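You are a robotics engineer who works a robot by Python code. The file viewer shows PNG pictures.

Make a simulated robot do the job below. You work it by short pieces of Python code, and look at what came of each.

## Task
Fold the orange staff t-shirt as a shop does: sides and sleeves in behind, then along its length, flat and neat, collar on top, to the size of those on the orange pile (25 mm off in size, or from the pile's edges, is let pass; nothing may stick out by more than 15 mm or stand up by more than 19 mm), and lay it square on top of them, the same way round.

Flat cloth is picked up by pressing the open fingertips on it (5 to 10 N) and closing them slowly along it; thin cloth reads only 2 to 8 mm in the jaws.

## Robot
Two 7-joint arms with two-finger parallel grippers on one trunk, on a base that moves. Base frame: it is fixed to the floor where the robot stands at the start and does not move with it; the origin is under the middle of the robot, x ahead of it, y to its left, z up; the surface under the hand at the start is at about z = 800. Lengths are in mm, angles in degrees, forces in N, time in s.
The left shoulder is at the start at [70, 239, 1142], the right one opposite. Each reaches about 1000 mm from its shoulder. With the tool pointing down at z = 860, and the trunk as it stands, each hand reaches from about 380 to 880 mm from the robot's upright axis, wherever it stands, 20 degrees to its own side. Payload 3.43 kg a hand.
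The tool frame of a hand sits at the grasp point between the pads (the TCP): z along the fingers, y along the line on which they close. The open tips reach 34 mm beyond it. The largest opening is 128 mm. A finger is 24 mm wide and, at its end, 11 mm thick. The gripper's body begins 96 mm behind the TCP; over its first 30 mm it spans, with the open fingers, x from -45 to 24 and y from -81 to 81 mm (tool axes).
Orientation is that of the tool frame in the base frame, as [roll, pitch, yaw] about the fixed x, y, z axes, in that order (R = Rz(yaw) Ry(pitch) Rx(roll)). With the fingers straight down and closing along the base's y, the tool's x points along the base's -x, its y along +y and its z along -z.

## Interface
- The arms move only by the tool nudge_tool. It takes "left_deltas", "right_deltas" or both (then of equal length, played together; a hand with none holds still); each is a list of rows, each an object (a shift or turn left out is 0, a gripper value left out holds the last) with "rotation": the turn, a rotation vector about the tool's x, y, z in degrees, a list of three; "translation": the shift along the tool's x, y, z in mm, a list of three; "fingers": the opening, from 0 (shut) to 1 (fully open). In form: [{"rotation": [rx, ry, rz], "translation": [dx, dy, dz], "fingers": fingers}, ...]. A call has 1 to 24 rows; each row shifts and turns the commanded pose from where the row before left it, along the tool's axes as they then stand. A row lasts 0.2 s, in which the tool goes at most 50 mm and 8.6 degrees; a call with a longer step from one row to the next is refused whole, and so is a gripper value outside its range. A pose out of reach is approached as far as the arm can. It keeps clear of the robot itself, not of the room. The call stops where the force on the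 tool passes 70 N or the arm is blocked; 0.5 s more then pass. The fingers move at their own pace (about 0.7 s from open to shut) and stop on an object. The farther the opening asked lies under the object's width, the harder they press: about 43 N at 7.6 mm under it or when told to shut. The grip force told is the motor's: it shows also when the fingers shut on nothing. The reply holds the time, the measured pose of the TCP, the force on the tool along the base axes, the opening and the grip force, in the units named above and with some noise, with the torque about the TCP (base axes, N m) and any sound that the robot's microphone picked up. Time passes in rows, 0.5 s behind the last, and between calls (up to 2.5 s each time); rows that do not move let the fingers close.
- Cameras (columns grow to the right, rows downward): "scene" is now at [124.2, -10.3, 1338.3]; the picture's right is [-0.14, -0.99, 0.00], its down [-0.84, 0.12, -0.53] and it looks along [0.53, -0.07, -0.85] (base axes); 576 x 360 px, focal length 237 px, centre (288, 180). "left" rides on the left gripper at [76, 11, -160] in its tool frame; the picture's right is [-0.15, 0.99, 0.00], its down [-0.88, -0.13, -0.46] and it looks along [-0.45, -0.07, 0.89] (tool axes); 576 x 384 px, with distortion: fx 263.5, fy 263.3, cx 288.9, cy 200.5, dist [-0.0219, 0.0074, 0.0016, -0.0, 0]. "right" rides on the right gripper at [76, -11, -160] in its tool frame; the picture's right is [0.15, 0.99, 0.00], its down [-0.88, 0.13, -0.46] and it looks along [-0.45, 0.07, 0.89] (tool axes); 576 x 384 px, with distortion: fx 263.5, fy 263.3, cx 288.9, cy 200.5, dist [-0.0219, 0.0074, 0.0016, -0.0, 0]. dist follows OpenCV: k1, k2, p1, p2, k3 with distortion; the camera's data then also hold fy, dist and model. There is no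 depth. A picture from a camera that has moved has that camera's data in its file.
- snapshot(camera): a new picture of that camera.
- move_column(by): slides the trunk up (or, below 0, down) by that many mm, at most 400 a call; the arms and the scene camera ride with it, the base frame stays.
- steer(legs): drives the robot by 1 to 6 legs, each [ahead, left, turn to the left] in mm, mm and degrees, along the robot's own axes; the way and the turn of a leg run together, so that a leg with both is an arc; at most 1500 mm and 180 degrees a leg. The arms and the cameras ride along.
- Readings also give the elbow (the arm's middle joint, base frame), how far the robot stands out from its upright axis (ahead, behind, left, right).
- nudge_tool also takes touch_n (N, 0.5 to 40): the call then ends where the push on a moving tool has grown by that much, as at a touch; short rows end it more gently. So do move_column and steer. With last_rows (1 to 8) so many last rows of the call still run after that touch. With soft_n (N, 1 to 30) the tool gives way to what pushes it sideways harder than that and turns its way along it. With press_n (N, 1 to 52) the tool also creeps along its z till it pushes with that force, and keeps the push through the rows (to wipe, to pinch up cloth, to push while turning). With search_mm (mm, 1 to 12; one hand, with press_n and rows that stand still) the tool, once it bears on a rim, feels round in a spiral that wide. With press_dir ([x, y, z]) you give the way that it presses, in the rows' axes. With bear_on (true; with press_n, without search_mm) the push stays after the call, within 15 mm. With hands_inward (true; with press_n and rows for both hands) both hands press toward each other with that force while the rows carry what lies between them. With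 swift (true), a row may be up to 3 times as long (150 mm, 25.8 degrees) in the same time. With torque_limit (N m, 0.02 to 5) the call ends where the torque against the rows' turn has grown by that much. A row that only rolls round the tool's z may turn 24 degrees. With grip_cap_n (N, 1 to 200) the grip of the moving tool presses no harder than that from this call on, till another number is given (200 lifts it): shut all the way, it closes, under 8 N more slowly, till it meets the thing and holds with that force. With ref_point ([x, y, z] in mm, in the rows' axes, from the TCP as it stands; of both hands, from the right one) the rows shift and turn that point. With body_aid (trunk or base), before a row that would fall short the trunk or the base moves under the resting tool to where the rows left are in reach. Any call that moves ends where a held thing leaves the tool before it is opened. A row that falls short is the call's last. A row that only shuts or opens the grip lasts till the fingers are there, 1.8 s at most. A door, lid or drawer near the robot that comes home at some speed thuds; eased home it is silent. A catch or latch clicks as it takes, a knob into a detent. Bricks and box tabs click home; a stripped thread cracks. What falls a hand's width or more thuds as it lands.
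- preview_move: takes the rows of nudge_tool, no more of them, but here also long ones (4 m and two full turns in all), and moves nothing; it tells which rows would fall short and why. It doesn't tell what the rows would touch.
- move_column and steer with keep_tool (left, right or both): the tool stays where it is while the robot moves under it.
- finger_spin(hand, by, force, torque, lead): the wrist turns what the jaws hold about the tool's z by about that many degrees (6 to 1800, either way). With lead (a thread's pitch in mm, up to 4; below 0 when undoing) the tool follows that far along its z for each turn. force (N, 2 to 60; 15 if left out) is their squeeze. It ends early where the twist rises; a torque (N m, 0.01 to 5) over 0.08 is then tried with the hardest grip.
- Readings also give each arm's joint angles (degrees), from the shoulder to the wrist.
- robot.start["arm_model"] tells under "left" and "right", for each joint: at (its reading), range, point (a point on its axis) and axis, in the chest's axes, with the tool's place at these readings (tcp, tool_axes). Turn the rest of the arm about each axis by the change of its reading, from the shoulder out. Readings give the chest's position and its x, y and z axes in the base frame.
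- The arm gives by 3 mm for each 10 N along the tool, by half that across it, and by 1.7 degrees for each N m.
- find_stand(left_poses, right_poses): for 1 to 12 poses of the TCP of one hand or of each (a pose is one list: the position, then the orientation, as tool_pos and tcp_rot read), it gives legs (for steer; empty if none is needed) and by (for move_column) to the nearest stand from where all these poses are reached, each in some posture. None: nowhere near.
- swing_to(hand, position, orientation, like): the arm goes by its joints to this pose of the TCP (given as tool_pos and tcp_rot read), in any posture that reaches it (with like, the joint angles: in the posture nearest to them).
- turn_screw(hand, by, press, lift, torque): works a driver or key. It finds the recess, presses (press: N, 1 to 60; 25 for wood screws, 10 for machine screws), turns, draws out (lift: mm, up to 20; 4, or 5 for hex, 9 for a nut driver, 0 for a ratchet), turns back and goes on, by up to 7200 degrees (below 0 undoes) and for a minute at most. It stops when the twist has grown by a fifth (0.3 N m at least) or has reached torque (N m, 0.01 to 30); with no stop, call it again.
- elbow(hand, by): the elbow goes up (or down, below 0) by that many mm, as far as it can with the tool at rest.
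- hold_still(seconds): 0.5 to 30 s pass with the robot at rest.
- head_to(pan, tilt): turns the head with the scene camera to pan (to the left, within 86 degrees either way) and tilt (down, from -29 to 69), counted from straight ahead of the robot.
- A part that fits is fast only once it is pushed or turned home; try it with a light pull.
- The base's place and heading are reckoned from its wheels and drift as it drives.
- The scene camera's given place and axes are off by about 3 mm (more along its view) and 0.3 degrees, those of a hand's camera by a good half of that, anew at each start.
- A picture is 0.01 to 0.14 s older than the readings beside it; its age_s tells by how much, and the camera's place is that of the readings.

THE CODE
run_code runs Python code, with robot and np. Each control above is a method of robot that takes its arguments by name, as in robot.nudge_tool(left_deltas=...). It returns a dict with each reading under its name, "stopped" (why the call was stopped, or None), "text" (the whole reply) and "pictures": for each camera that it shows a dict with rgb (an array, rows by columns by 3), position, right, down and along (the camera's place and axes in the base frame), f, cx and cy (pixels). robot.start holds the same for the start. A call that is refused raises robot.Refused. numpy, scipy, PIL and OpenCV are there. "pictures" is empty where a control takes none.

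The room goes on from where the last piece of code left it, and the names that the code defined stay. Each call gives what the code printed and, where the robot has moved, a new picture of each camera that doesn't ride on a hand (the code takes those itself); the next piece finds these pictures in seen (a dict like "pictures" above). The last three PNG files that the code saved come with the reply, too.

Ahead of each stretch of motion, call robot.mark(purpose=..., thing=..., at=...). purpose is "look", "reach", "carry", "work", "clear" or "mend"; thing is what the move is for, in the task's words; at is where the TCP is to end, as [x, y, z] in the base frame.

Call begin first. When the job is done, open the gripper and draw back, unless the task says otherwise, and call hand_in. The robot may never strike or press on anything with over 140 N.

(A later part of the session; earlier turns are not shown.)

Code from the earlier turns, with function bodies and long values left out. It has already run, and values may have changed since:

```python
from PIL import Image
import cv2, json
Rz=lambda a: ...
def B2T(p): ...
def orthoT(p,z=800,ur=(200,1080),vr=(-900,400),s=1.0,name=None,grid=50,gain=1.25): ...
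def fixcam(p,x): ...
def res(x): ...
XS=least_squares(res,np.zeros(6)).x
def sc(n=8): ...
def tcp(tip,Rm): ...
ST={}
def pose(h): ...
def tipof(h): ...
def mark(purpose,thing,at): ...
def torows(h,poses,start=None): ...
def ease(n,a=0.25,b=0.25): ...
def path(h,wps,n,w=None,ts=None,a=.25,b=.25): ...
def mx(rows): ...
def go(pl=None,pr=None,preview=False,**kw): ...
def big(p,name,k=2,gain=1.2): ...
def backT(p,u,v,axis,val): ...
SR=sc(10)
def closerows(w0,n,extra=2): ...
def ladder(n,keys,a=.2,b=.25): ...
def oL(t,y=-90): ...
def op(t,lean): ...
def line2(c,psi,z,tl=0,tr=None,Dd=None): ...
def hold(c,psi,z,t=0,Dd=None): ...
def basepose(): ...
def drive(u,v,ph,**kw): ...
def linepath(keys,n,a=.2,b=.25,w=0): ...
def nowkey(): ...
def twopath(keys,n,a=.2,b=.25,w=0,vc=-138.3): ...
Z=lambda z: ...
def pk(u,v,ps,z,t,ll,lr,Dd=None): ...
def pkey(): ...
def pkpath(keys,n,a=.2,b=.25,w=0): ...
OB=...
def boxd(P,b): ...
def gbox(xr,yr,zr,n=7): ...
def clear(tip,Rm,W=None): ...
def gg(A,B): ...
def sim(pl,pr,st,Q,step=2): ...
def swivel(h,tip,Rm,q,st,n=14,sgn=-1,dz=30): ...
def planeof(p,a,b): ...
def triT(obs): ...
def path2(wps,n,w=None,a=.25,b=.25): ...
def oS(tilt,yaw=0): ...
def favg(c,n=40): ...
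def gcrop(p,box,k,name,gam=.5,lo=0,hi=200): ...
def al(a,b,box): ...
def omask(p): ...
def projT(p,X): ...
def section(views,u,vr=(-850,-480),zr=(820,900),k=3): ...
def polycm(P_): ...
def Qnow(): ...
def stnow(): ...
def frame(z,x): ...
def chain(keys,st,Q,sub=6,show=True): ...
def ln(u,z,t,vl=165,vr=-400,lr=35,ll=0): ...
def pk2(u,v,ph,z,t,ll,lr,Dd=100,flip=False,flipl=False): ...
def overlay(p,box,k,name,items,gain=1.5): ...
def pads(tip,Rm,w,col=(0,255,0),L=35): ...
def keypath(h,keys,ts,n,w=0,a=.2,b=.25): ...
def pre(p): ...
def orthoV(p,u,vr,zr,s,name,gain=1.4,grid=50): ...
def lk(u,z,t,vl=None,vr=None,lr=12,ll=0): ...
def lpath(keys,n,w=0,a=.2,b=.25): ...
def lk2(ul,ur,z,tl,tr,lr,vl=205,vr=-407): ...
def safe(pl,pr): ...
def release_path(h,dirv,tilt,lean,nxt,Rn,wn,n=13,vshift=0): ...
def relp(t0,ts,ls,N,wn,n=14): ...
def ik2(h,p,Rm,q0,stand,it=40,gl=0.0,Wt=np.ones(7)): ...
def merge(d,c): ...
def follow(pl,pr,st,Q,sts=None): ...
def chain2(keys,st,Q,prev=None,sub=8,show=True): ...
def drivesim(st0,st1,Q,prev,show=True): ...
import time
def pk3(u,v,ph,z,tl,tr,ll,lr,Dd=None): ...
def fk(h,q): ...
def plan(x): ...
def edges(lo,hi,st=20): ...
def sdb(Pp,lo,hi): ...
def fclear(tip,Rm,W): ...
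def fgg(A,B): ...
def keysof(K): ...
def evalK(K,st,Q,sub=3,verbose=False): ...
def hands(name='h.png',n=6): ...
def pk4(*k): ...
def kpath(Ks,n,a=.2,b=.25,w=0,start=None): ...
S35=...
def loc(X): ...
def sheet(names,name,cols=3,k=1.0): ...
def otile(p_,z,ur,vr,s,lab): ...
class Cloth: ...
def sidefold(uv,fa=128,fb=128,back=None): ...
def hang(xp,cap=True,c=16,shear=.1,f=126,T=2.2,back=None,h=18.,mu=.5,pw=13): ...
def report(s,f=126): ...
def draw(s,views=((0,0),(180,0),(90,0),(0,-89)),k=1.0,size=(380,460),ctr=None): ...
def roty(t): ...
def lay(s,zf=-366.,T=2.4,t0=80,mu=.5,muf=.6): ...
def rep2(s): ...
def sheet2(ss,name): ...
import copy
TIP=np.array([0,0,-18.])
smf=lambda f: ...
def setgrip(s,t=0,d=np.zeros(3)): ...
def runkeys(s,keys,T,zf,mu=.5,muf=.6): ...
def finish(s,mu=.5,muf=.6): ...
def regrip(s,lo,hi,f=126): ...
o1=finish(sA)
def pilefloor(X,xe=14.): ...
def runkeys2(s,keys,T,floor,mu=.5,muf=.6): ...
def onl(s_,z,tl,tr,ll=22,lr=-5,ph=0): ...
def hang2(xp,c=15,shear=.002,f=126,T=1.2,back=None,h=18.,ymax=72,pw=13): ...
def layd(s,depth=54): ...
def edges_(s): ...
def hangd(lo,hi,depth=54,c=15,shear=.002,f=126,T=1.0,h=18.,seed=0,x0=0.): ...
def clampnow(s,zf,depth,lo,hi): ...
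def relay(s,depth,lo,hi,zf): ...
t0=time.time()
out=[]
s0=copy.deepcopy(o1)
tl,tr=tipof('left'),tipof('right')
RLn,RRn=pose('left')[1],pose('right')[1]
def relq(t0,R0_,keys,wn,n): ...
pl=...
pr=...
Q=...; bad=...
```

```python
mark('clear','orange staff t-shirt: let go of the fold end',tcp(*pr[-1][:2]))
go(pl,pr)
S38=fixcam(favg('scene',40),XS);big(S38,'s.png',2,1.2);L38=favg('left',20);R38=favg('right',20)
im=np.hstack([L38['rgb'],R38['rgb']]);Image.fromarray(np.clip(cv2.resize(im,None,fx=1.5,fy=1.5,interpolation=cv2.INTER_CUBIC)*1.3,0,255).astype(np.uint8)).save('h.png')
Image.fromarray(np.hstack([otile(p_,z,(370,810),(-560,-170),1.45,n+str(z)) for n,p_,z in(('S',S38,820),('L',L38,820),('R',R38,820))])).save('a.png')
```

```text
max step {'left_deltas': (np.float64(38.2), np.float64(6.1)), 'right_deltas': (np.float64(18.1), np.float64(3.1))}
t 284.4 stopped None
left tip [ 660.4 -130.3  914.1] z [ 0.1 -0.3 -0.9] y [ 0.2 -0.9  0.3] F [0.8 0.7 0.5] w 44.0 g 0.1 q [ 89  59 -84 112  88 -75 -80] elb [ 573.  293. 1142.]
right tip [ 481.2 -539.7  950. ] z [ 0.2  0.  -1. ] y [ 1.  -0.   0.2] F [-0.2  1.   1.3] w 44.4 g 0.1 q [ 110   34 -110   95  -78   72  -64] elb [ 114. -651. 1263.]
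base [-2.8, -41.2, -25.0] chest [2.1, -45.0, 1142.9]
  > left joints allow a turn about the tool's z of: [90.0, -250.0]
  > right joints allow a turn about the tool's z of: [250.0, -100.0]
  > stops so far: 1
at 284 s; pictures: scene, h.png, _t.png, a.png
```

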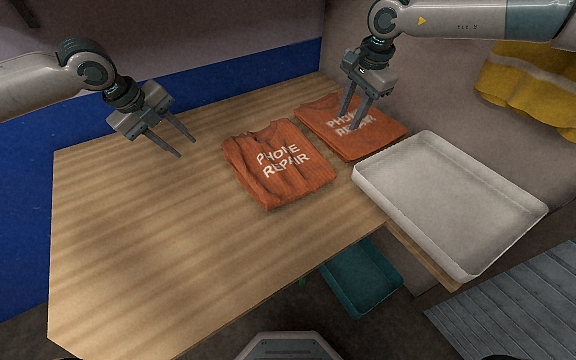

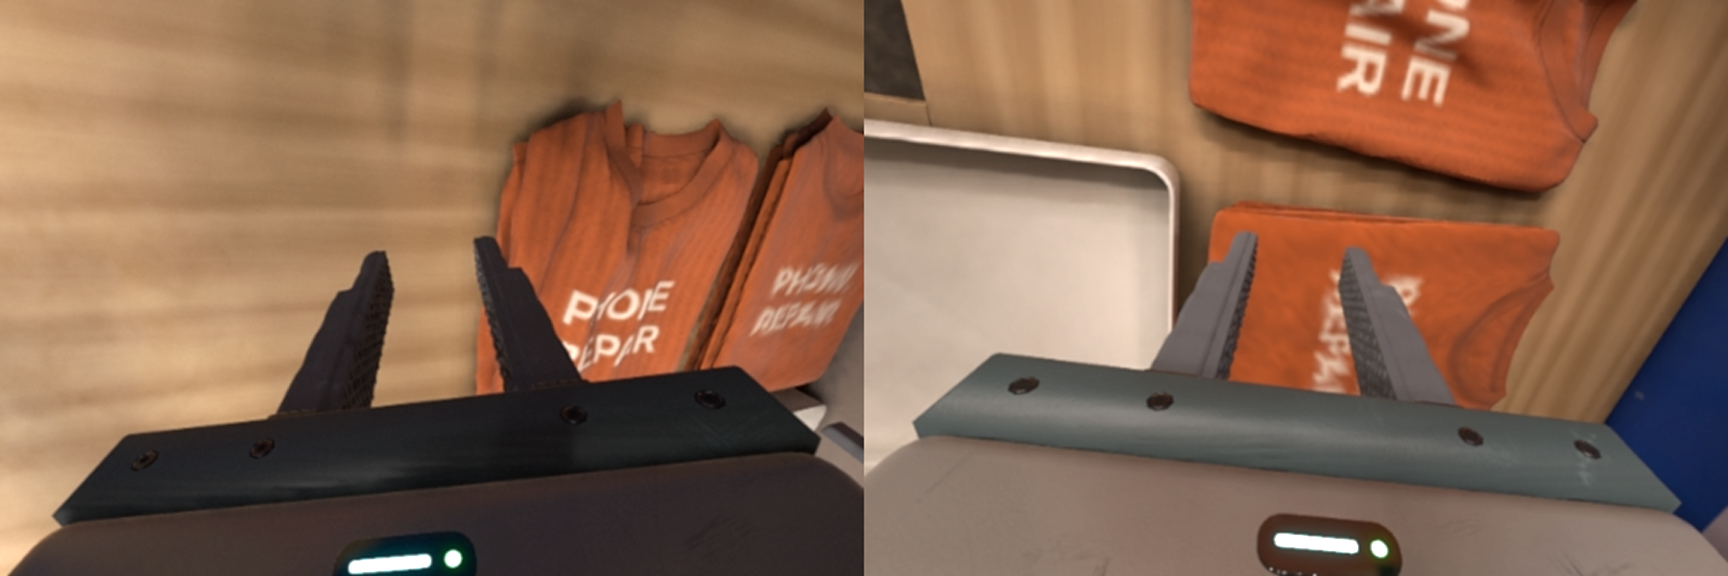

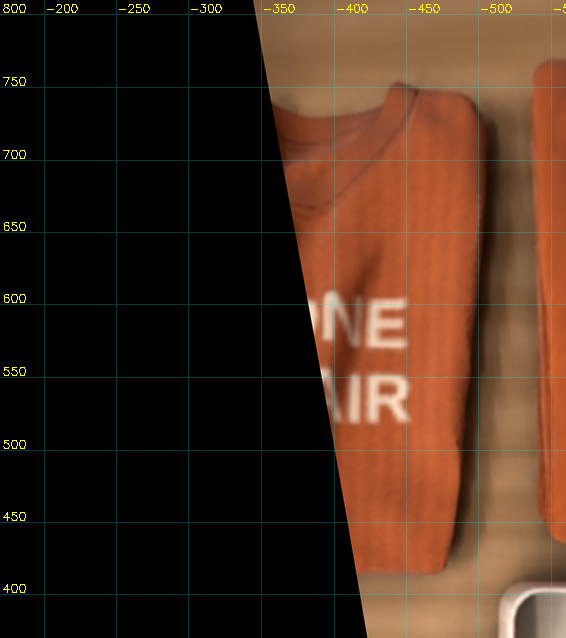

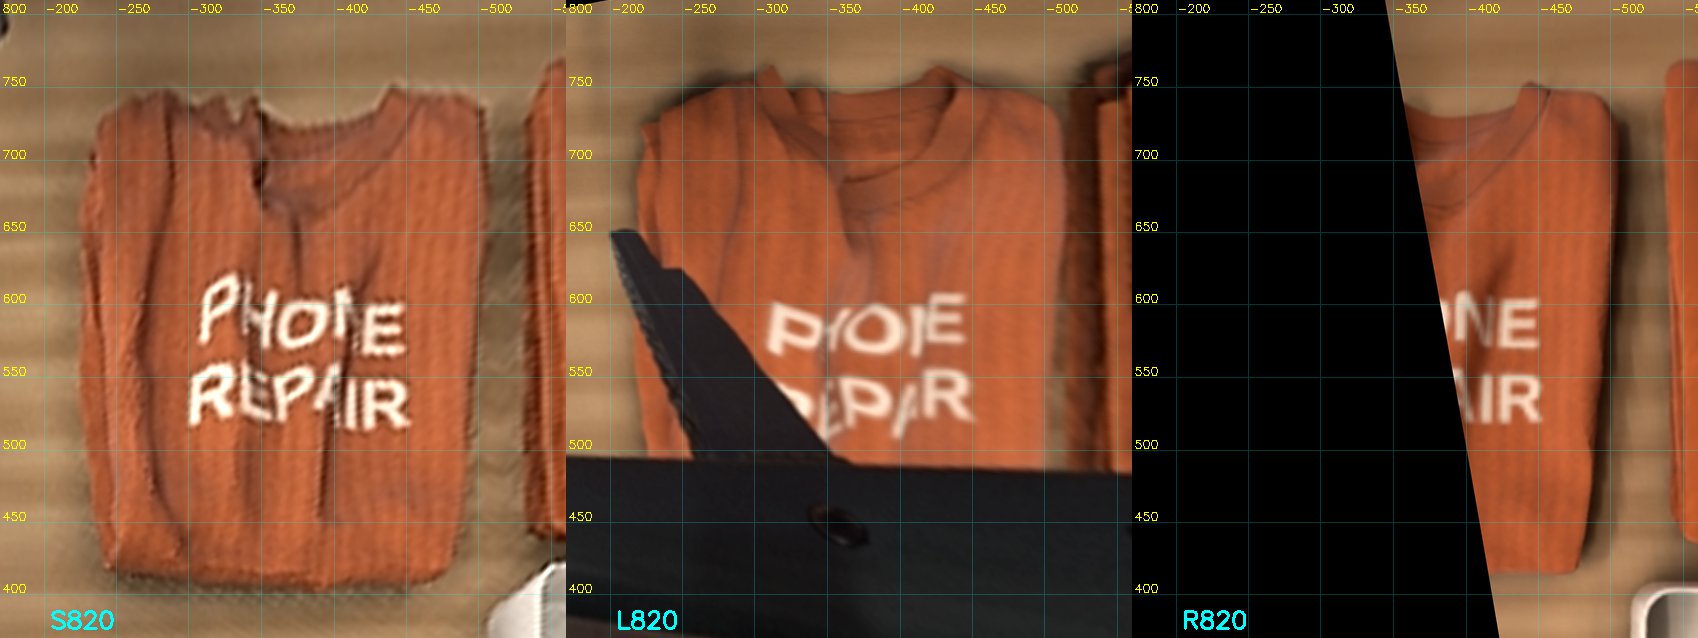

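```python
def flatfloor(n,z=0.):
    Nf=np.tile([0,0,1.],(n,1));return lambda X:(z,Nf)
def strip(up=True,c=15,shear=.003,f=126,h=18.,x0=9.,mu=.7,muf=.45):
    "collar toward +X, fold line at X=0"
    s=Cloth(h=h,c=c,shear=shear,x0=x0);x,dep=sidefold(s.uv,f,f);a=abs(s.uv[:,0]);tube=14*np.exp(-((abs(x)-f)/28)**2)
    if up: z=np.where(a<=f,9+tube,8.5-dep.clip(3.5,7)*np.where(s.uv[:,0]>0,1,1)-np.where(s.uv[:,0]>f,7-dep.clip(3.5,7),0))
    else: z=np.where(a<=f,1.5,np.where(s.uv[:,0]>0,8.5,5)+tube)
    s.X=np.c_[358-s.uv[:,1],x*(1 if up else 1),z];s.run(.5,mu=mu,floor=flatfloor(s.n),muf=muf);return s
def tank(s0,H,lo,hi,travel,mu=.7,muf=.45,T=3.0):
    s=copy.deepcopy(s0);a=abs(s.uv[:,1]-358);new=(abs(s.X[:,1])>=lo)&(abs(s.X[:,1])<=hi)&(a<=s.h*1.01);fl=abs(s.uv[:,0])>126
    X0=s.X[new].copy();X1=X0.copy();sg=np.sign(358-s.uv[new,1]);X1[:,0]=sg*np.where(fl[new],2,5);X1[:,2]=np.where(sg==0,np.where(fl[new],20,24),np.where(fl[new],2.5,6.5));s.pin=new
    def mv(f): 
        X=X0+(X1-X0)*f;X[:,2]=X0[:,2]+(X1[:,2]-X0[:,2])*np.sqrt(f*(2-f));return X
    s.run(.5,mu=mu,floor=flatfloor(s.n),muf=muf,move=mv);d=np.array([0,0,24.]);setgrip(s,0,d)
    keys=[(0,24,0),(-.18*H,24+.55*H,15),(-.55*H,24+H,30),(-(travel-H),24+H,35),(-travel,42,35)]
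    runkeys(s,keys,T,0.,mu=mu,muf=muf);s.pin[:]=False;s.run(.5,mu=mu,floor=flatfloor(s.n),muf=muf);return s
t0=time.time();sU=strip();print('strip',edges_(sU),np.round([sU.X[sU.uv[:,1]<60,1].min(),sU.X[sU.uv[:,1]<60,1].max()]));out=[]
for H,lo,hi,tv in((120,75,105,680),(200,75,105,680),(260,75,105,640),(200,55,85,680)):
    s=tank(sU,H,lo,hi,tv);out.append(s);print(H,lo,hi,edges_(s),'hem x',np.round(np.percentile(s.X[s.uv[:,1]>670,0]-s.X[:,0].min(),[0,50,100])))
print(time.time()-t0);sheet2(out,'a.png')
```

```text
strip L[117, 117, 117, 117, 117, 117, 117, 117] R[-116, -116, -116, -116, -116, -116, -116, -116] zmax 22 len 684 [-118.  123.]
120 75 105 L[130, 131, 131, 134, 137, 146, 151, 152] R[-122, -127, -129, -129, -134, -130, -117, -117] zmax 34 len 362 hem x [149. 177. 222.]
200 75 105 L[125, 130, 133, 137, 139, 141, 143, 144] R[-120, -122, -123, -124, -126, -129, -128, -124] zmax 34 len 363 hem x [207. 218. 258.]
260 75 105 L[134, 134, 135, 134, 138, 146, 151, 148] R[-135, -135, -137, -140, -140, -138, -150, -151] zmax 27 len 357 hem x [295. 311. 321.]
200 55 85 L[128, 129, 132, 135, 137, 140, 146, 147] R[-122, -124, -125, -125, -126, -127, -142, -123] zmax 30 len 360 hem x [225. 253. 290.]
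44.915067195892334
at 284 s; pictures: a.png
```

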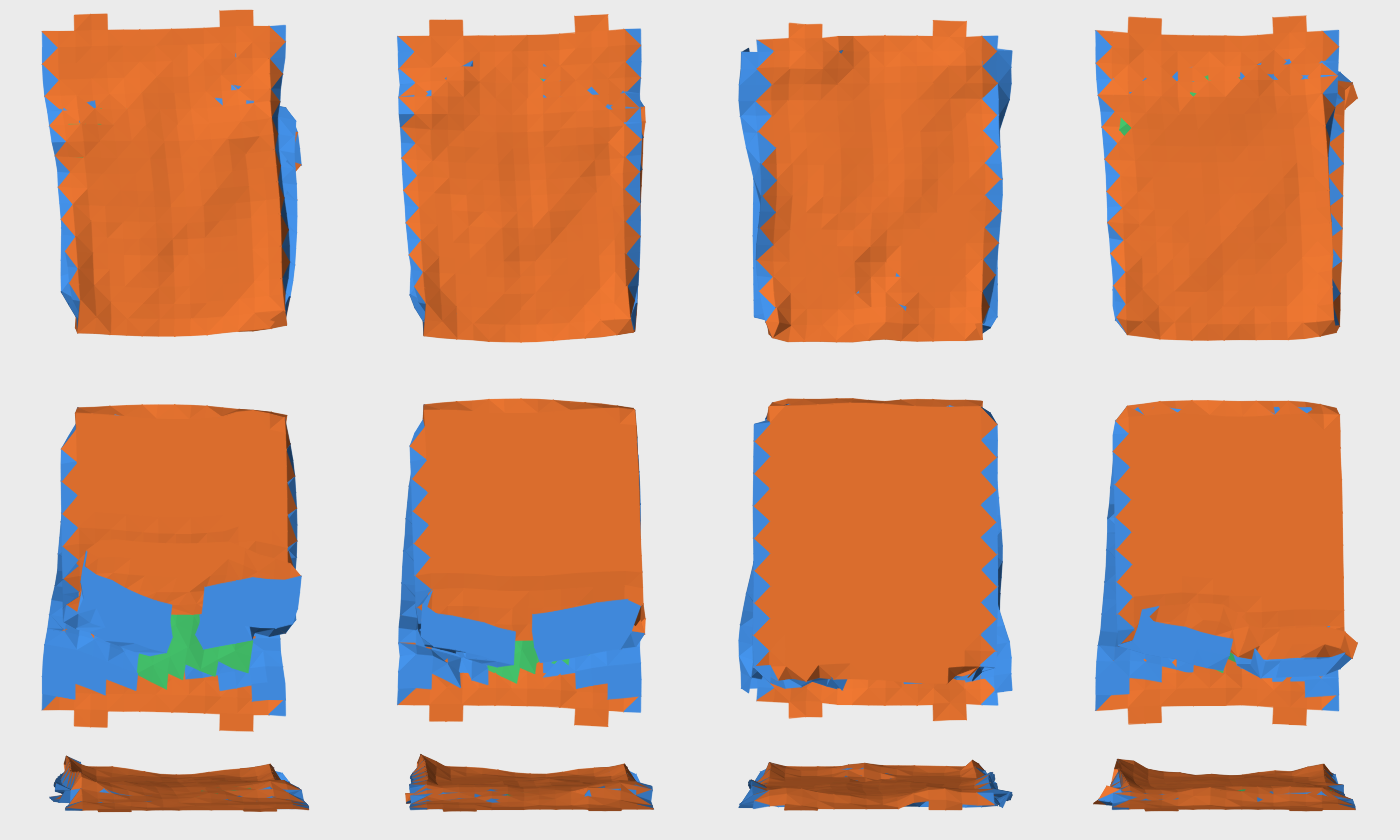

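```python
def near(s,x,y): return int(np.argmin(np.linalg.norm(s.uv-[x,y],axis=1)))
def halfopen(c=15,shear=.003,f=130,h=18.,x0=0.,mu=.7,muf=.45):
    s=Cloth(h=h,c=c,shear=shear,x0=x0);x=s.uv[:,0].copy();m=x>f;x[m]=2*f-x[m]
    z=np.where(m,5+14*np.exp(-((x-f)/28)**2),1.5);s.X=np.c_[s.uv[:,1],x,z];s.run(.4,mu=mu,floor=flatfloor(s.n),muf=muf);return s
def pinpath(s,ids,fun,T,mu=.7,muf=.45,settle=.5):
    ids=np.array(ids);o=np.argsort(ids);s.pin[:]=False;s.pin[ids]=True
    s.run(T,mu=mu,floor=flatfloor(s.n),muf=muf,move=lambda f:fun(smf(f))[o])
    if settle: s.pin[:]=False;s.run(settle,mu=mu,floor=flatfloor(s.n),muf=muf)
def sideover(s0,k,f=130,allow=12,T=2.0,slack=0):
    s=copy.deepcopy(s0);ids=[near(s,-372,160),near(s,-245,684)];X0=s.X[ids].copy();d=-X0[:,1]-f
    def fun(t):
        th=np.pi*t;X=X0.copy();X[:,1]=-f-d*np.cos(th)-allow*t;X[:,2]=1.5+k*d*np.sin(th)+14*t;X[:,0]+=np.array([1,-1])*slack*np.sin(th);return X
    pinpath(s,ids,fun,T);return s
def sedges(s):
    b=[(s.X[:,0]>=a)&(s.X[:,0]<a+60) for a in range(20,660,80)];return f"L{[int(s.X[m,1].max()) for m in b]} R{[int(s.X[m,1].min()) for m in b]} z{s.X[:,2].max():.0f}"
t0=time.time();sH=halfopen();out=[]
for k,sl in((.45,0),(.7,0),(.92,0),(.7,10)):
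    s=sideover(sH,k,slack=sl);out.append(s);print(k,sl,sedges(s))
print(time.time()-t0)
Image.fromarray(np.hstack([draw(s,((0,89),),k=.95,size=(380,700),ctr=(342,0,0)) for s in out])).save('a.png');SO=out
```

```text
0.45 0 L[126, 127, 126, 126, 126, 125, 126, 125] R[-143, -142, -143, -143, -159, -161, -157, -144] z19
0.7 0 L[126, 126, 126, 126, 126, 126, 126, 125] R[-143, -141, -143, -143, -153, -156, -150, -144] z19
0.92 0 L[126, 126, 126, 126, 126, 126, 126, 125] R[-125, -126, -126, -135, -143, -143, -143, -144] z19
0.7 10 L[126, 126, 126, 126, 126, 126, 125, 125] R[-143, -142, -143, -143, -156, -159, -154, -144] z19
20.594659090042114
at 284 s; pictures: a.png
```

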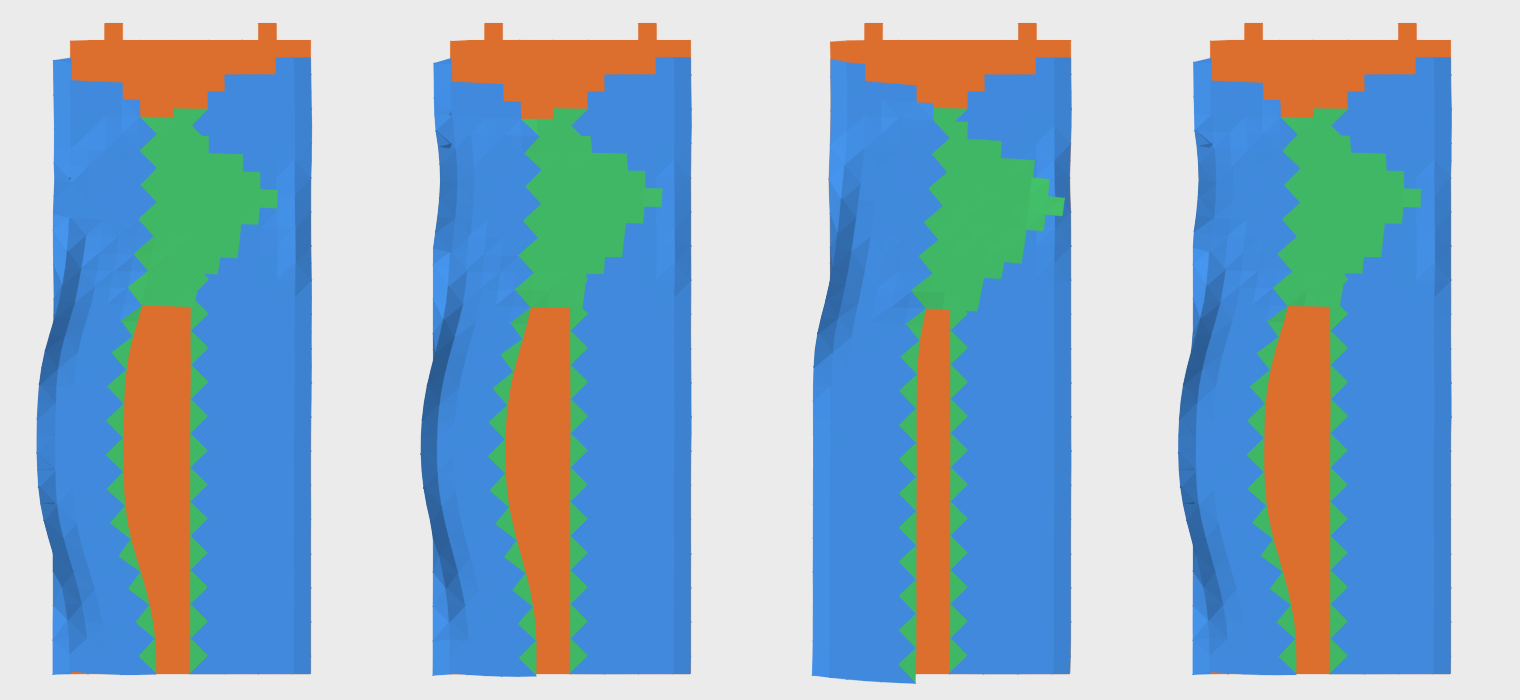

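```python
import inspect, time
p=sc(12);big(p,'s.png',2.5)
a,b=hands('h.png',8)
orthoT(p,820,(200,1050),(-900,300),1.0,'o.png')
print(stnow(),Qnow(),tipof('left'),tipof('right'))
```

```text
(np.float64(-7.445973603132202), np.float64(-40.61819145532527), -31.5, 1142.9) (array([ 89. ,  59. , -84.3, 112.5,  88. , -74.8, -79.5]), array([ 110.5,   34.1, -109.9,   95. ,  -78.1,   71.7,  -63.8])) [ 660.4 -130.3  914.1] [ 481.2 -539.7  950. ]
at 284 s; pictures: s.png, h.png, o.png
```

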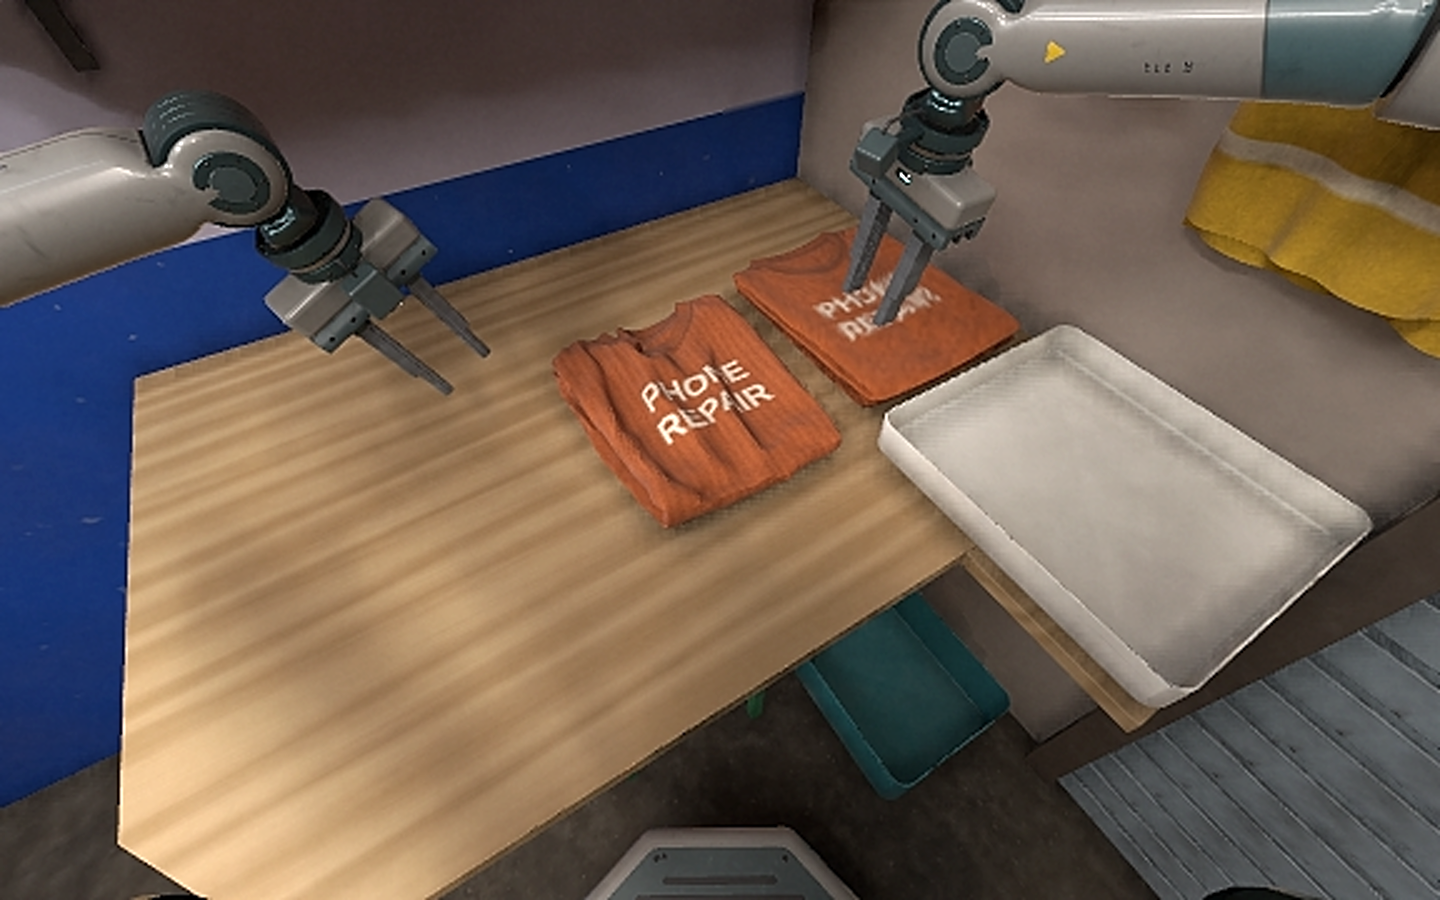

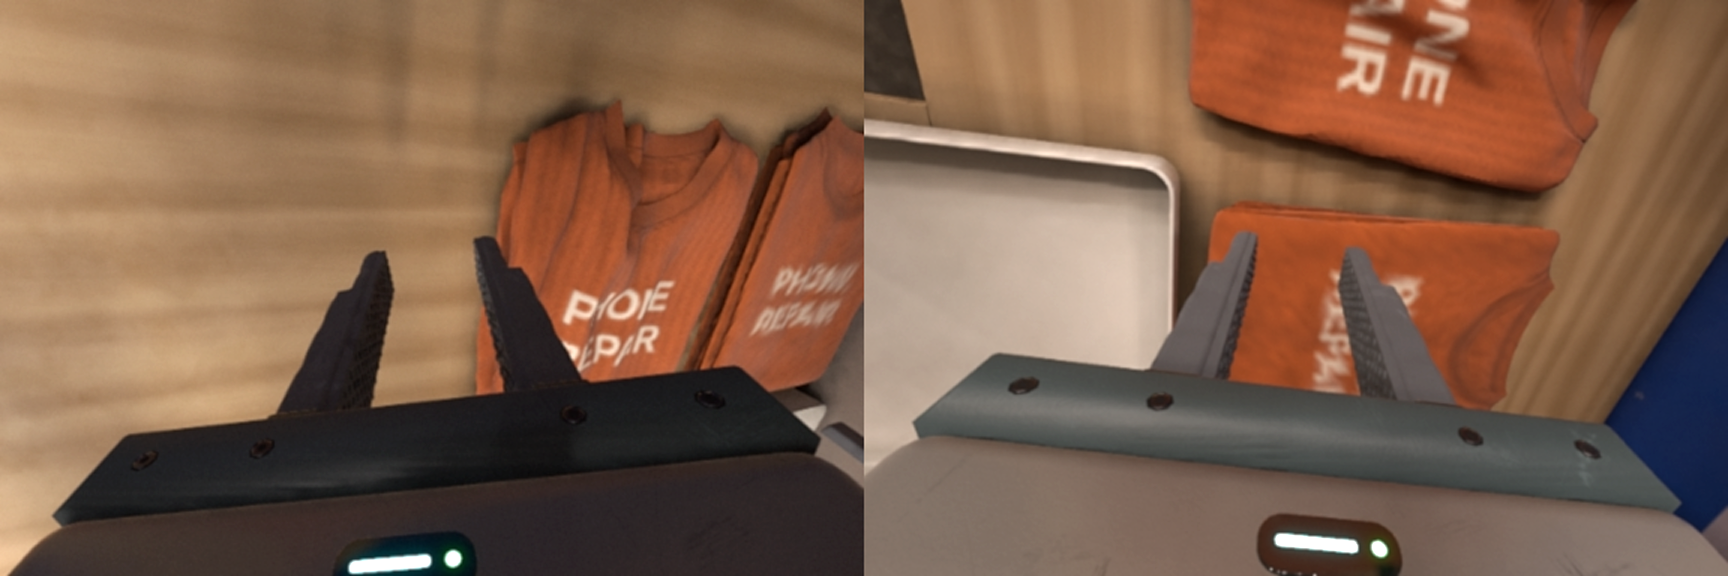

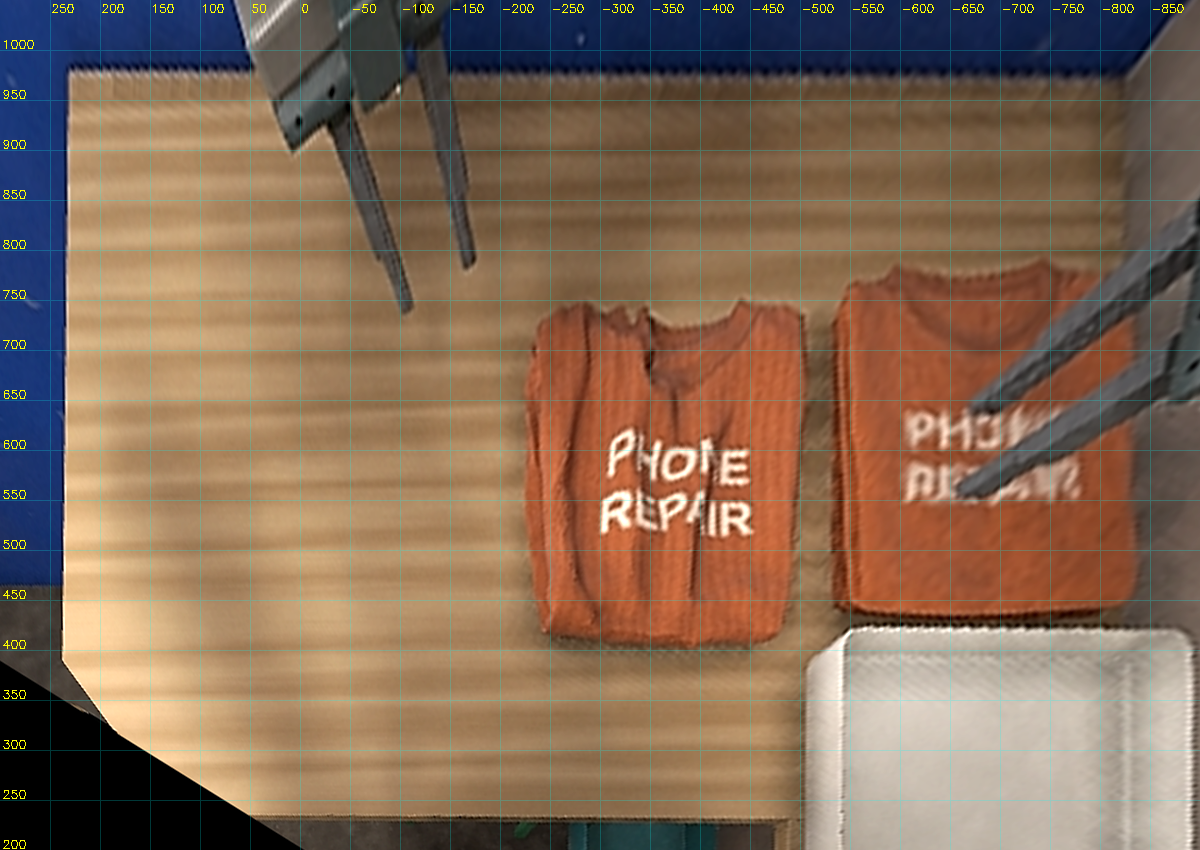

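```python
PS=favg('scene',30);PSf=fixcam(PS,XS);PL=favg('left',30);PR=favg('right',20)
t1=otile(PL,825,(620,800),(-400,-180),4,'left z825');t2=otile(PSf,825,(620,800),(-400,-180),4,'scene z825')
Image.fromarray(np.hstack([t1,t2])).save('o.png')
gcrop(PL,(320,50,520,200),7,'c.png',.7,0,220)
print(OB)
print([ (j['range']) for j in robot.start['arm_model']['right']['joints']] if 'joints' in robot.start['arm_model']['right'] else robot.start['arm_model']['right'])
```

```text
{'shelf': ([692, -880, 1247], [1020, 212, 1271]), 'bin': ([712, -720, 1270], [1000, -290, 1390]), 'red': ([385, -815, 1135], [670, -772, 1282]), 'yellow': ([60, -815, 1025], [328, -770, 1282]), 'rail': ([30, -870, 1255], [700, -785, 1290]), 'wall': ([-1000, -1000, 0], [1020, -858, 2500]), 'tray': ([25, -850, 800], [403, -512, 850])}
{'at': [84.72, 51.49, -57.87, 122.79, -76.97, 115.22, -106.81], 'range': [[-66.0, 170.0], [-23.0, 147.0], [-147.0, 147.0], [2.0, 144.0], [-164.0, 164.0], [-115.0, 115.0], [-172.0, 172.0]], 'point': [[65.3, -162.7, 0.7], [65.3, -238.8, 0.8], [145.0, -339.4, -6.2], [354.1, -556.8, -7.1], [411.5, -475.5, 45.5], [470.6, -277.0, 142.9], [470.9, -277.1, 87.9]], 'axis': [[0.0, -1.0, 0.0005], [-0.0879, -0.0005, -0.9961], [0.6203, -0.7825, -0.0543], [-0.34, -0.3306, 0.8804], [0.2583, 0.8673, 0.4255], [-0.9576, 0.2879, -0.0057], [0.0052, -0.0023, -1.0]], 'slides': [False, False, False, False, False, False, False], 'tcp': [471.8, -277.6, -93.1], 'tool_axes': [[-1.0, -0.0014, -0.0052], [-0.0013, 1.0, -0.0023], [0.0052, -0.0023, -1.0]]}
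at 284 s; pictures: _t.png, o.png, c.png
```

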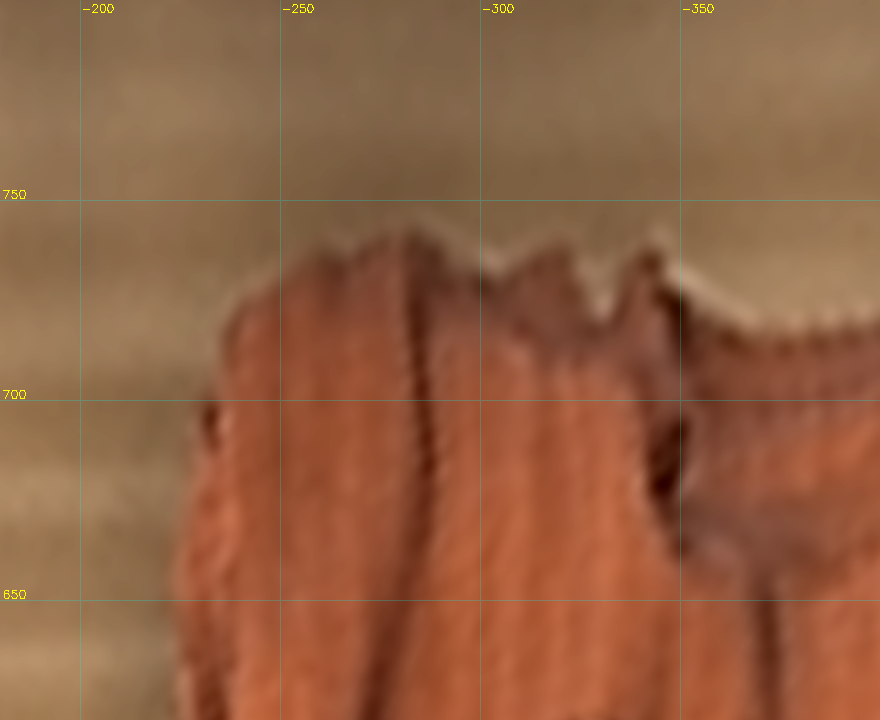

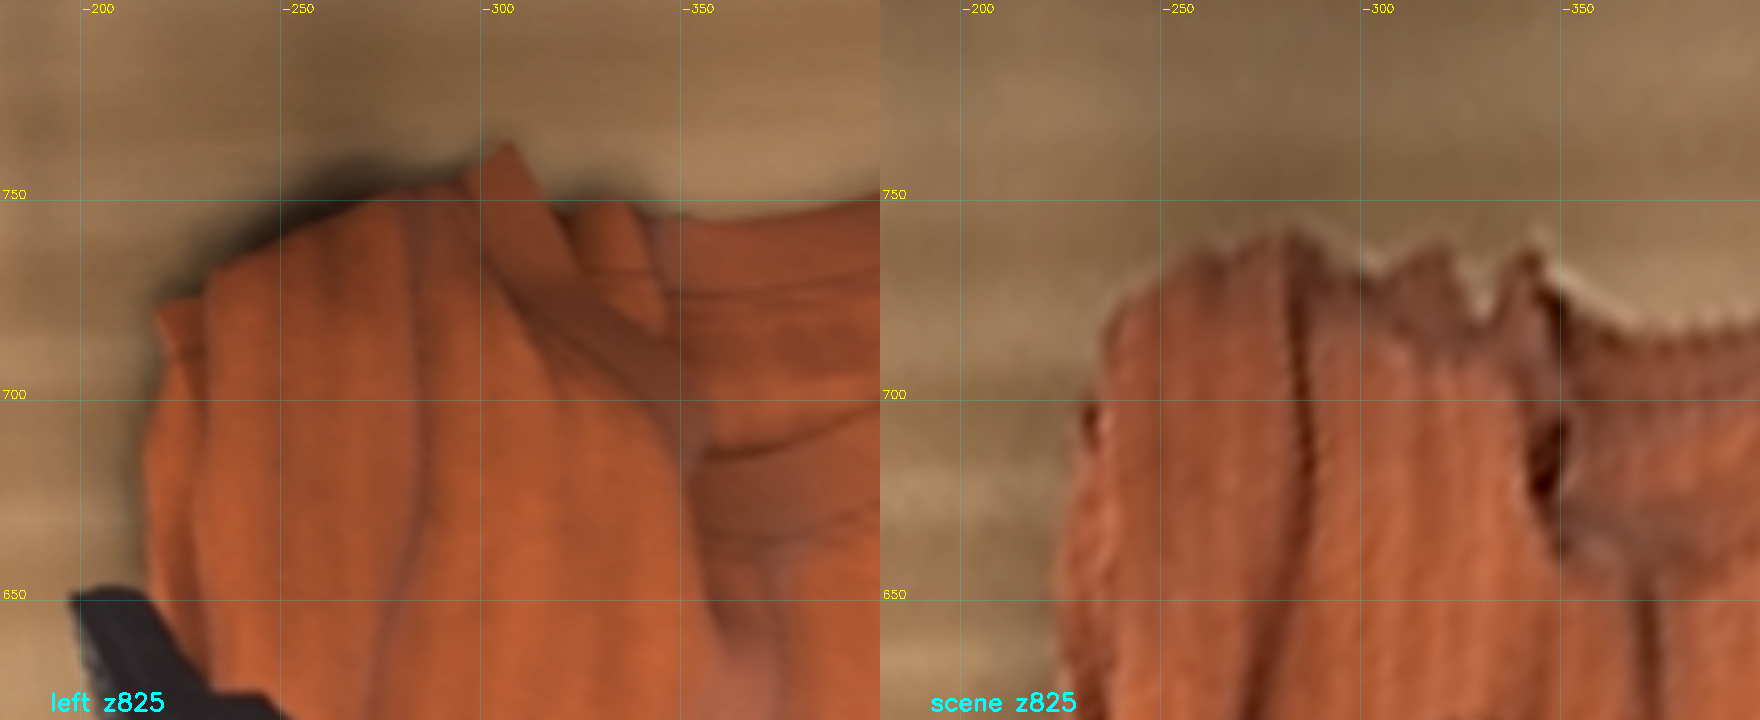

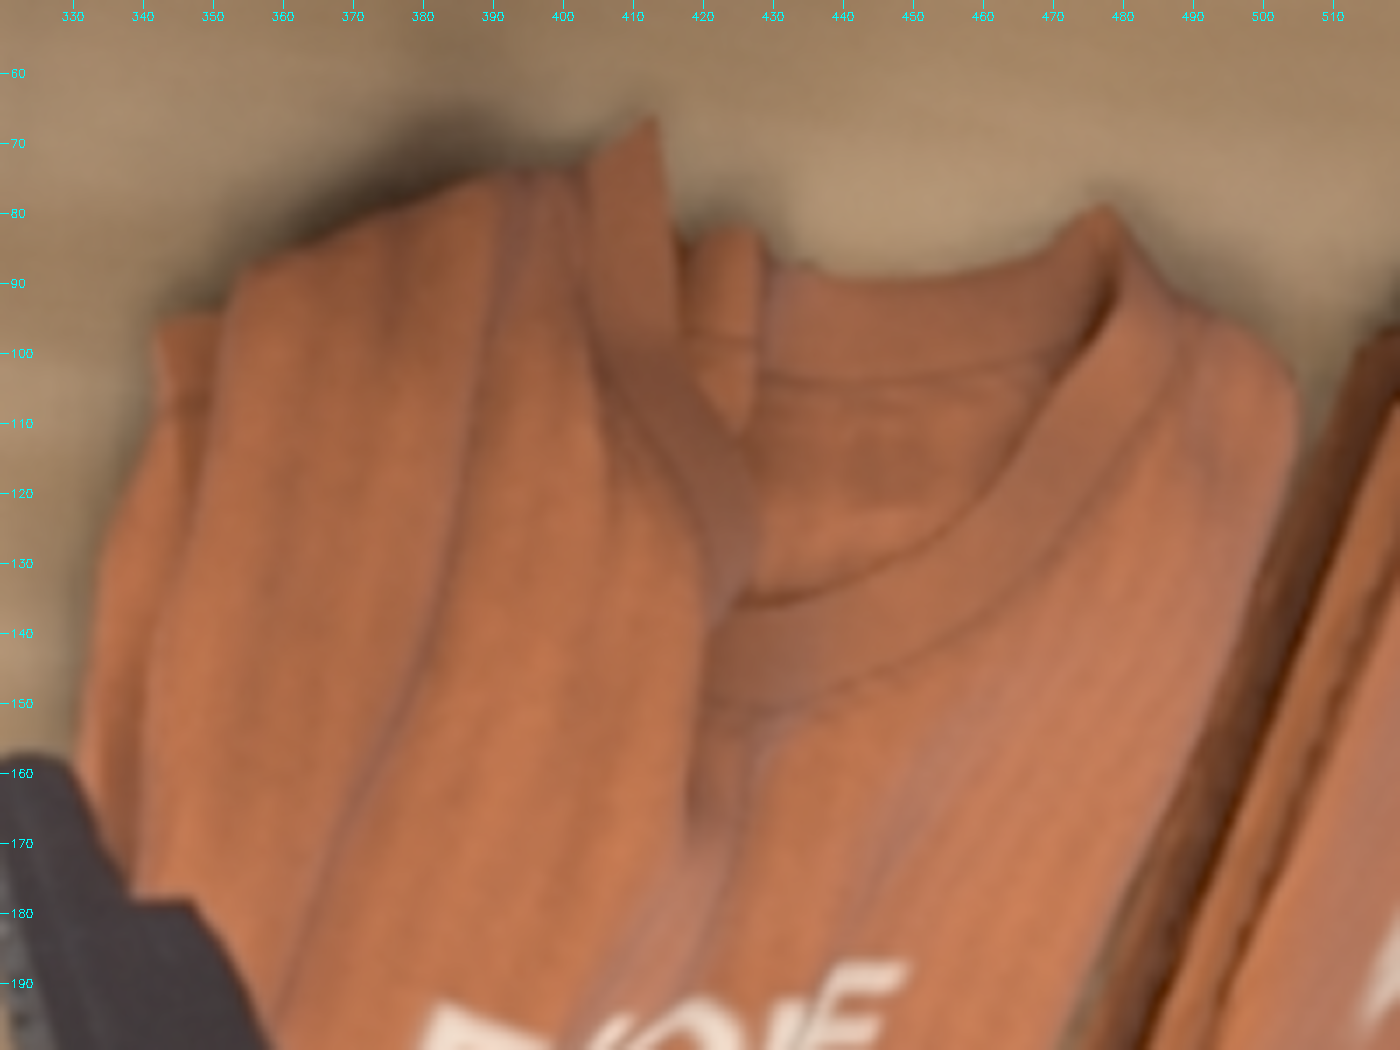

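```python
def sp(u,v,z=825): return projT(PSf,[u,v,z])
for nm,l,s in [('collar tip',(413,66),(738,-320)),('collar base',(403,74),(729,-305)),('ridge',(391,74),(743,-281)),('mid',(375,79),(735,-265)),('corner',(354,88),(724,-240)),('pleat',(426,82),(737,-343))]:
    print(nm,triT([(PL,*l),(PSf,*sp(*s))]))
print(backT(PL,342,95,2,810),backT(PL,342,95,2,803),backT(PL,351,94,2,805))
print(B2T(PL['position']))
def RR(ph,t,l): return Rz(ph)@op(t,l)
def K(u,v,z,ph,t,l): return (np.array([u,v,z],float),RR(ph,t,l))
st=stnow();Q=Qnow()
Lnow=(tipof('left'),pose('left')[1])
for ph in (90,-90):
  for ln in (10,20):
    print('ph',ph,'lean',ln)
    s_=1 if ph>0 else -1
    keys=[('mid',Lnow,K(600,-400,930,ph/2,5,0)),('over',Lnow,K(720,-278,880,ph,0,s_*ln)),('pinch',Lnow,K(738,-278,805,ph,0,s_*ln))]
    chain2(keys,st,Q)
```

```text
collar tip (array([ 769., -330.,  800.]), [array([-0.3,  0.1]), array([ 0. , -0.1])])
collar base (array([ 757., -314.,  802.]), [array([-0.9,  0.2]), array([ 0.1, -0.3])])
ridge (array([ 753., -284.,  817.]), [array([-0.6,  0.1]), array([ 0.1, -0.2])])
mid (array([ 746., -267.,  815.]), [array([ 1. , -0.2]), array([-0.2,  0.3])])
corner (array([ 734., -241.,  815.]), [array([ 1.5, -0.3]), array([-0.3,  0.4])])
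pleat (array([ 752., -348.,  812.]), [array([ 0.7, -0.2]), array([-0.1,  0.2])])
[ 724.3 -227.6  810. ] [ 724.4 -231.8  803. ] [ 726.6 -242.7  805. ]
[ 720.5  -56.4 1099.4]
ph 90 lean 10
mid err=0 L=[89, 58, -85, 111, 88, -75, -80] eL=[575, 291, 1141] cL={} R=[102, 9, -104, 68, -73, 79, -110] eR=[266, -531, 1227] cR={} gg=160 ad=381
over err=0 L=[89, 58, -85, 111, 88, -75, -80] eL=[575, 291, 1141] cL={} R=[94, -16, -103, 38, -80, 76, -159] eR=[348, -367, 1168] cR={} gg=33 ad=241
pinch err=33 L=[89, 58, -85, 111, 88, -75, -80] eL=[575, 291, 1141] cL={} R=[85, -23, -103, 16, -82, 73, -171] eR=[354, -312, 1106] cR={} gg=33 ad=242
ph 90 lean 20
mid err=0 L=[89, 58, -85, 111, 88, -75, -80] eL=[575, 291, 1141] cL={} R=[102, 9, -104, 68, -73, 79, -110] eR=[266, -531, 1227] cR={} gg=160 ad=381
over err=0 L=[89, 58, -85, 111, 88, -75, -80] eL=[575, 291, 1141] cL={} R=[96, -7, -105, 59, -88, 64, -144] eR=[329, -429, 1183] cR={} gg=25 ad=240
pinch err=0 L=[89, 58, -85, 111, 88, -75, -80] eL=[575, 291, 1141] cL={} R=[89, -11, -107, 49, -90, 59, -148] eR=[339, -403, 1130] cR={} gg=29 ad=241
ph -90 lean 10
mid err=0 L=[89, 58, -85, 111, 88, -75, -80] eL=[575, 291, 1141] cL={} R=[107, 6, -112, 70, -71, 76, -17] eR=[274, -507, 1259] cR={} gg=126 ad=349
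over err=0 L=[89, 58, -85, 111, 88, -75, -80] eL=[575, 291, 1141] cL={} R=[98, -17, -114, 38, -68, 71, 20] eR=[347, -360, 1187] cR={} gg=28 ad=241
pinch err=37 L=[89, 58, -85, 111, 88, -75, -80] eL=[575, 291, 1141] cL={} R=[87, -23, -113, 17, -71, 71, 9] eR=[355, -314, 1111] cR={} gg=28 ad=242
ph -90 lean 20
mid err=0 L=[89, 58, -85, 111, 88, -75, -80] eL=[575, 291, 1141] cL={} R=[107, 6, -112, 70, -71, 76, -17] eR=[274, -507, 1259] cR={} gg=126 ad=349
over err=0 L=[89, 58, -85, 111, 88, -75, -80] eL=[575, 291, 1141] cL={} R=[102, -9, -116, 59, -76, 56, 35] eR=[329, -415, 1216] cR={} gg=25 ad=240
pinch err=0 L=[89, 58, -85, 111, 88, -75, -80] eL=[575, 291, 1141] cL={} R=[94, -13, -118, 50, -78, 53, 31] eR=[342, -392, 1156] cR={} gg=29 ad=242
at 284 s; pictures: none, as the robot has not moved
```

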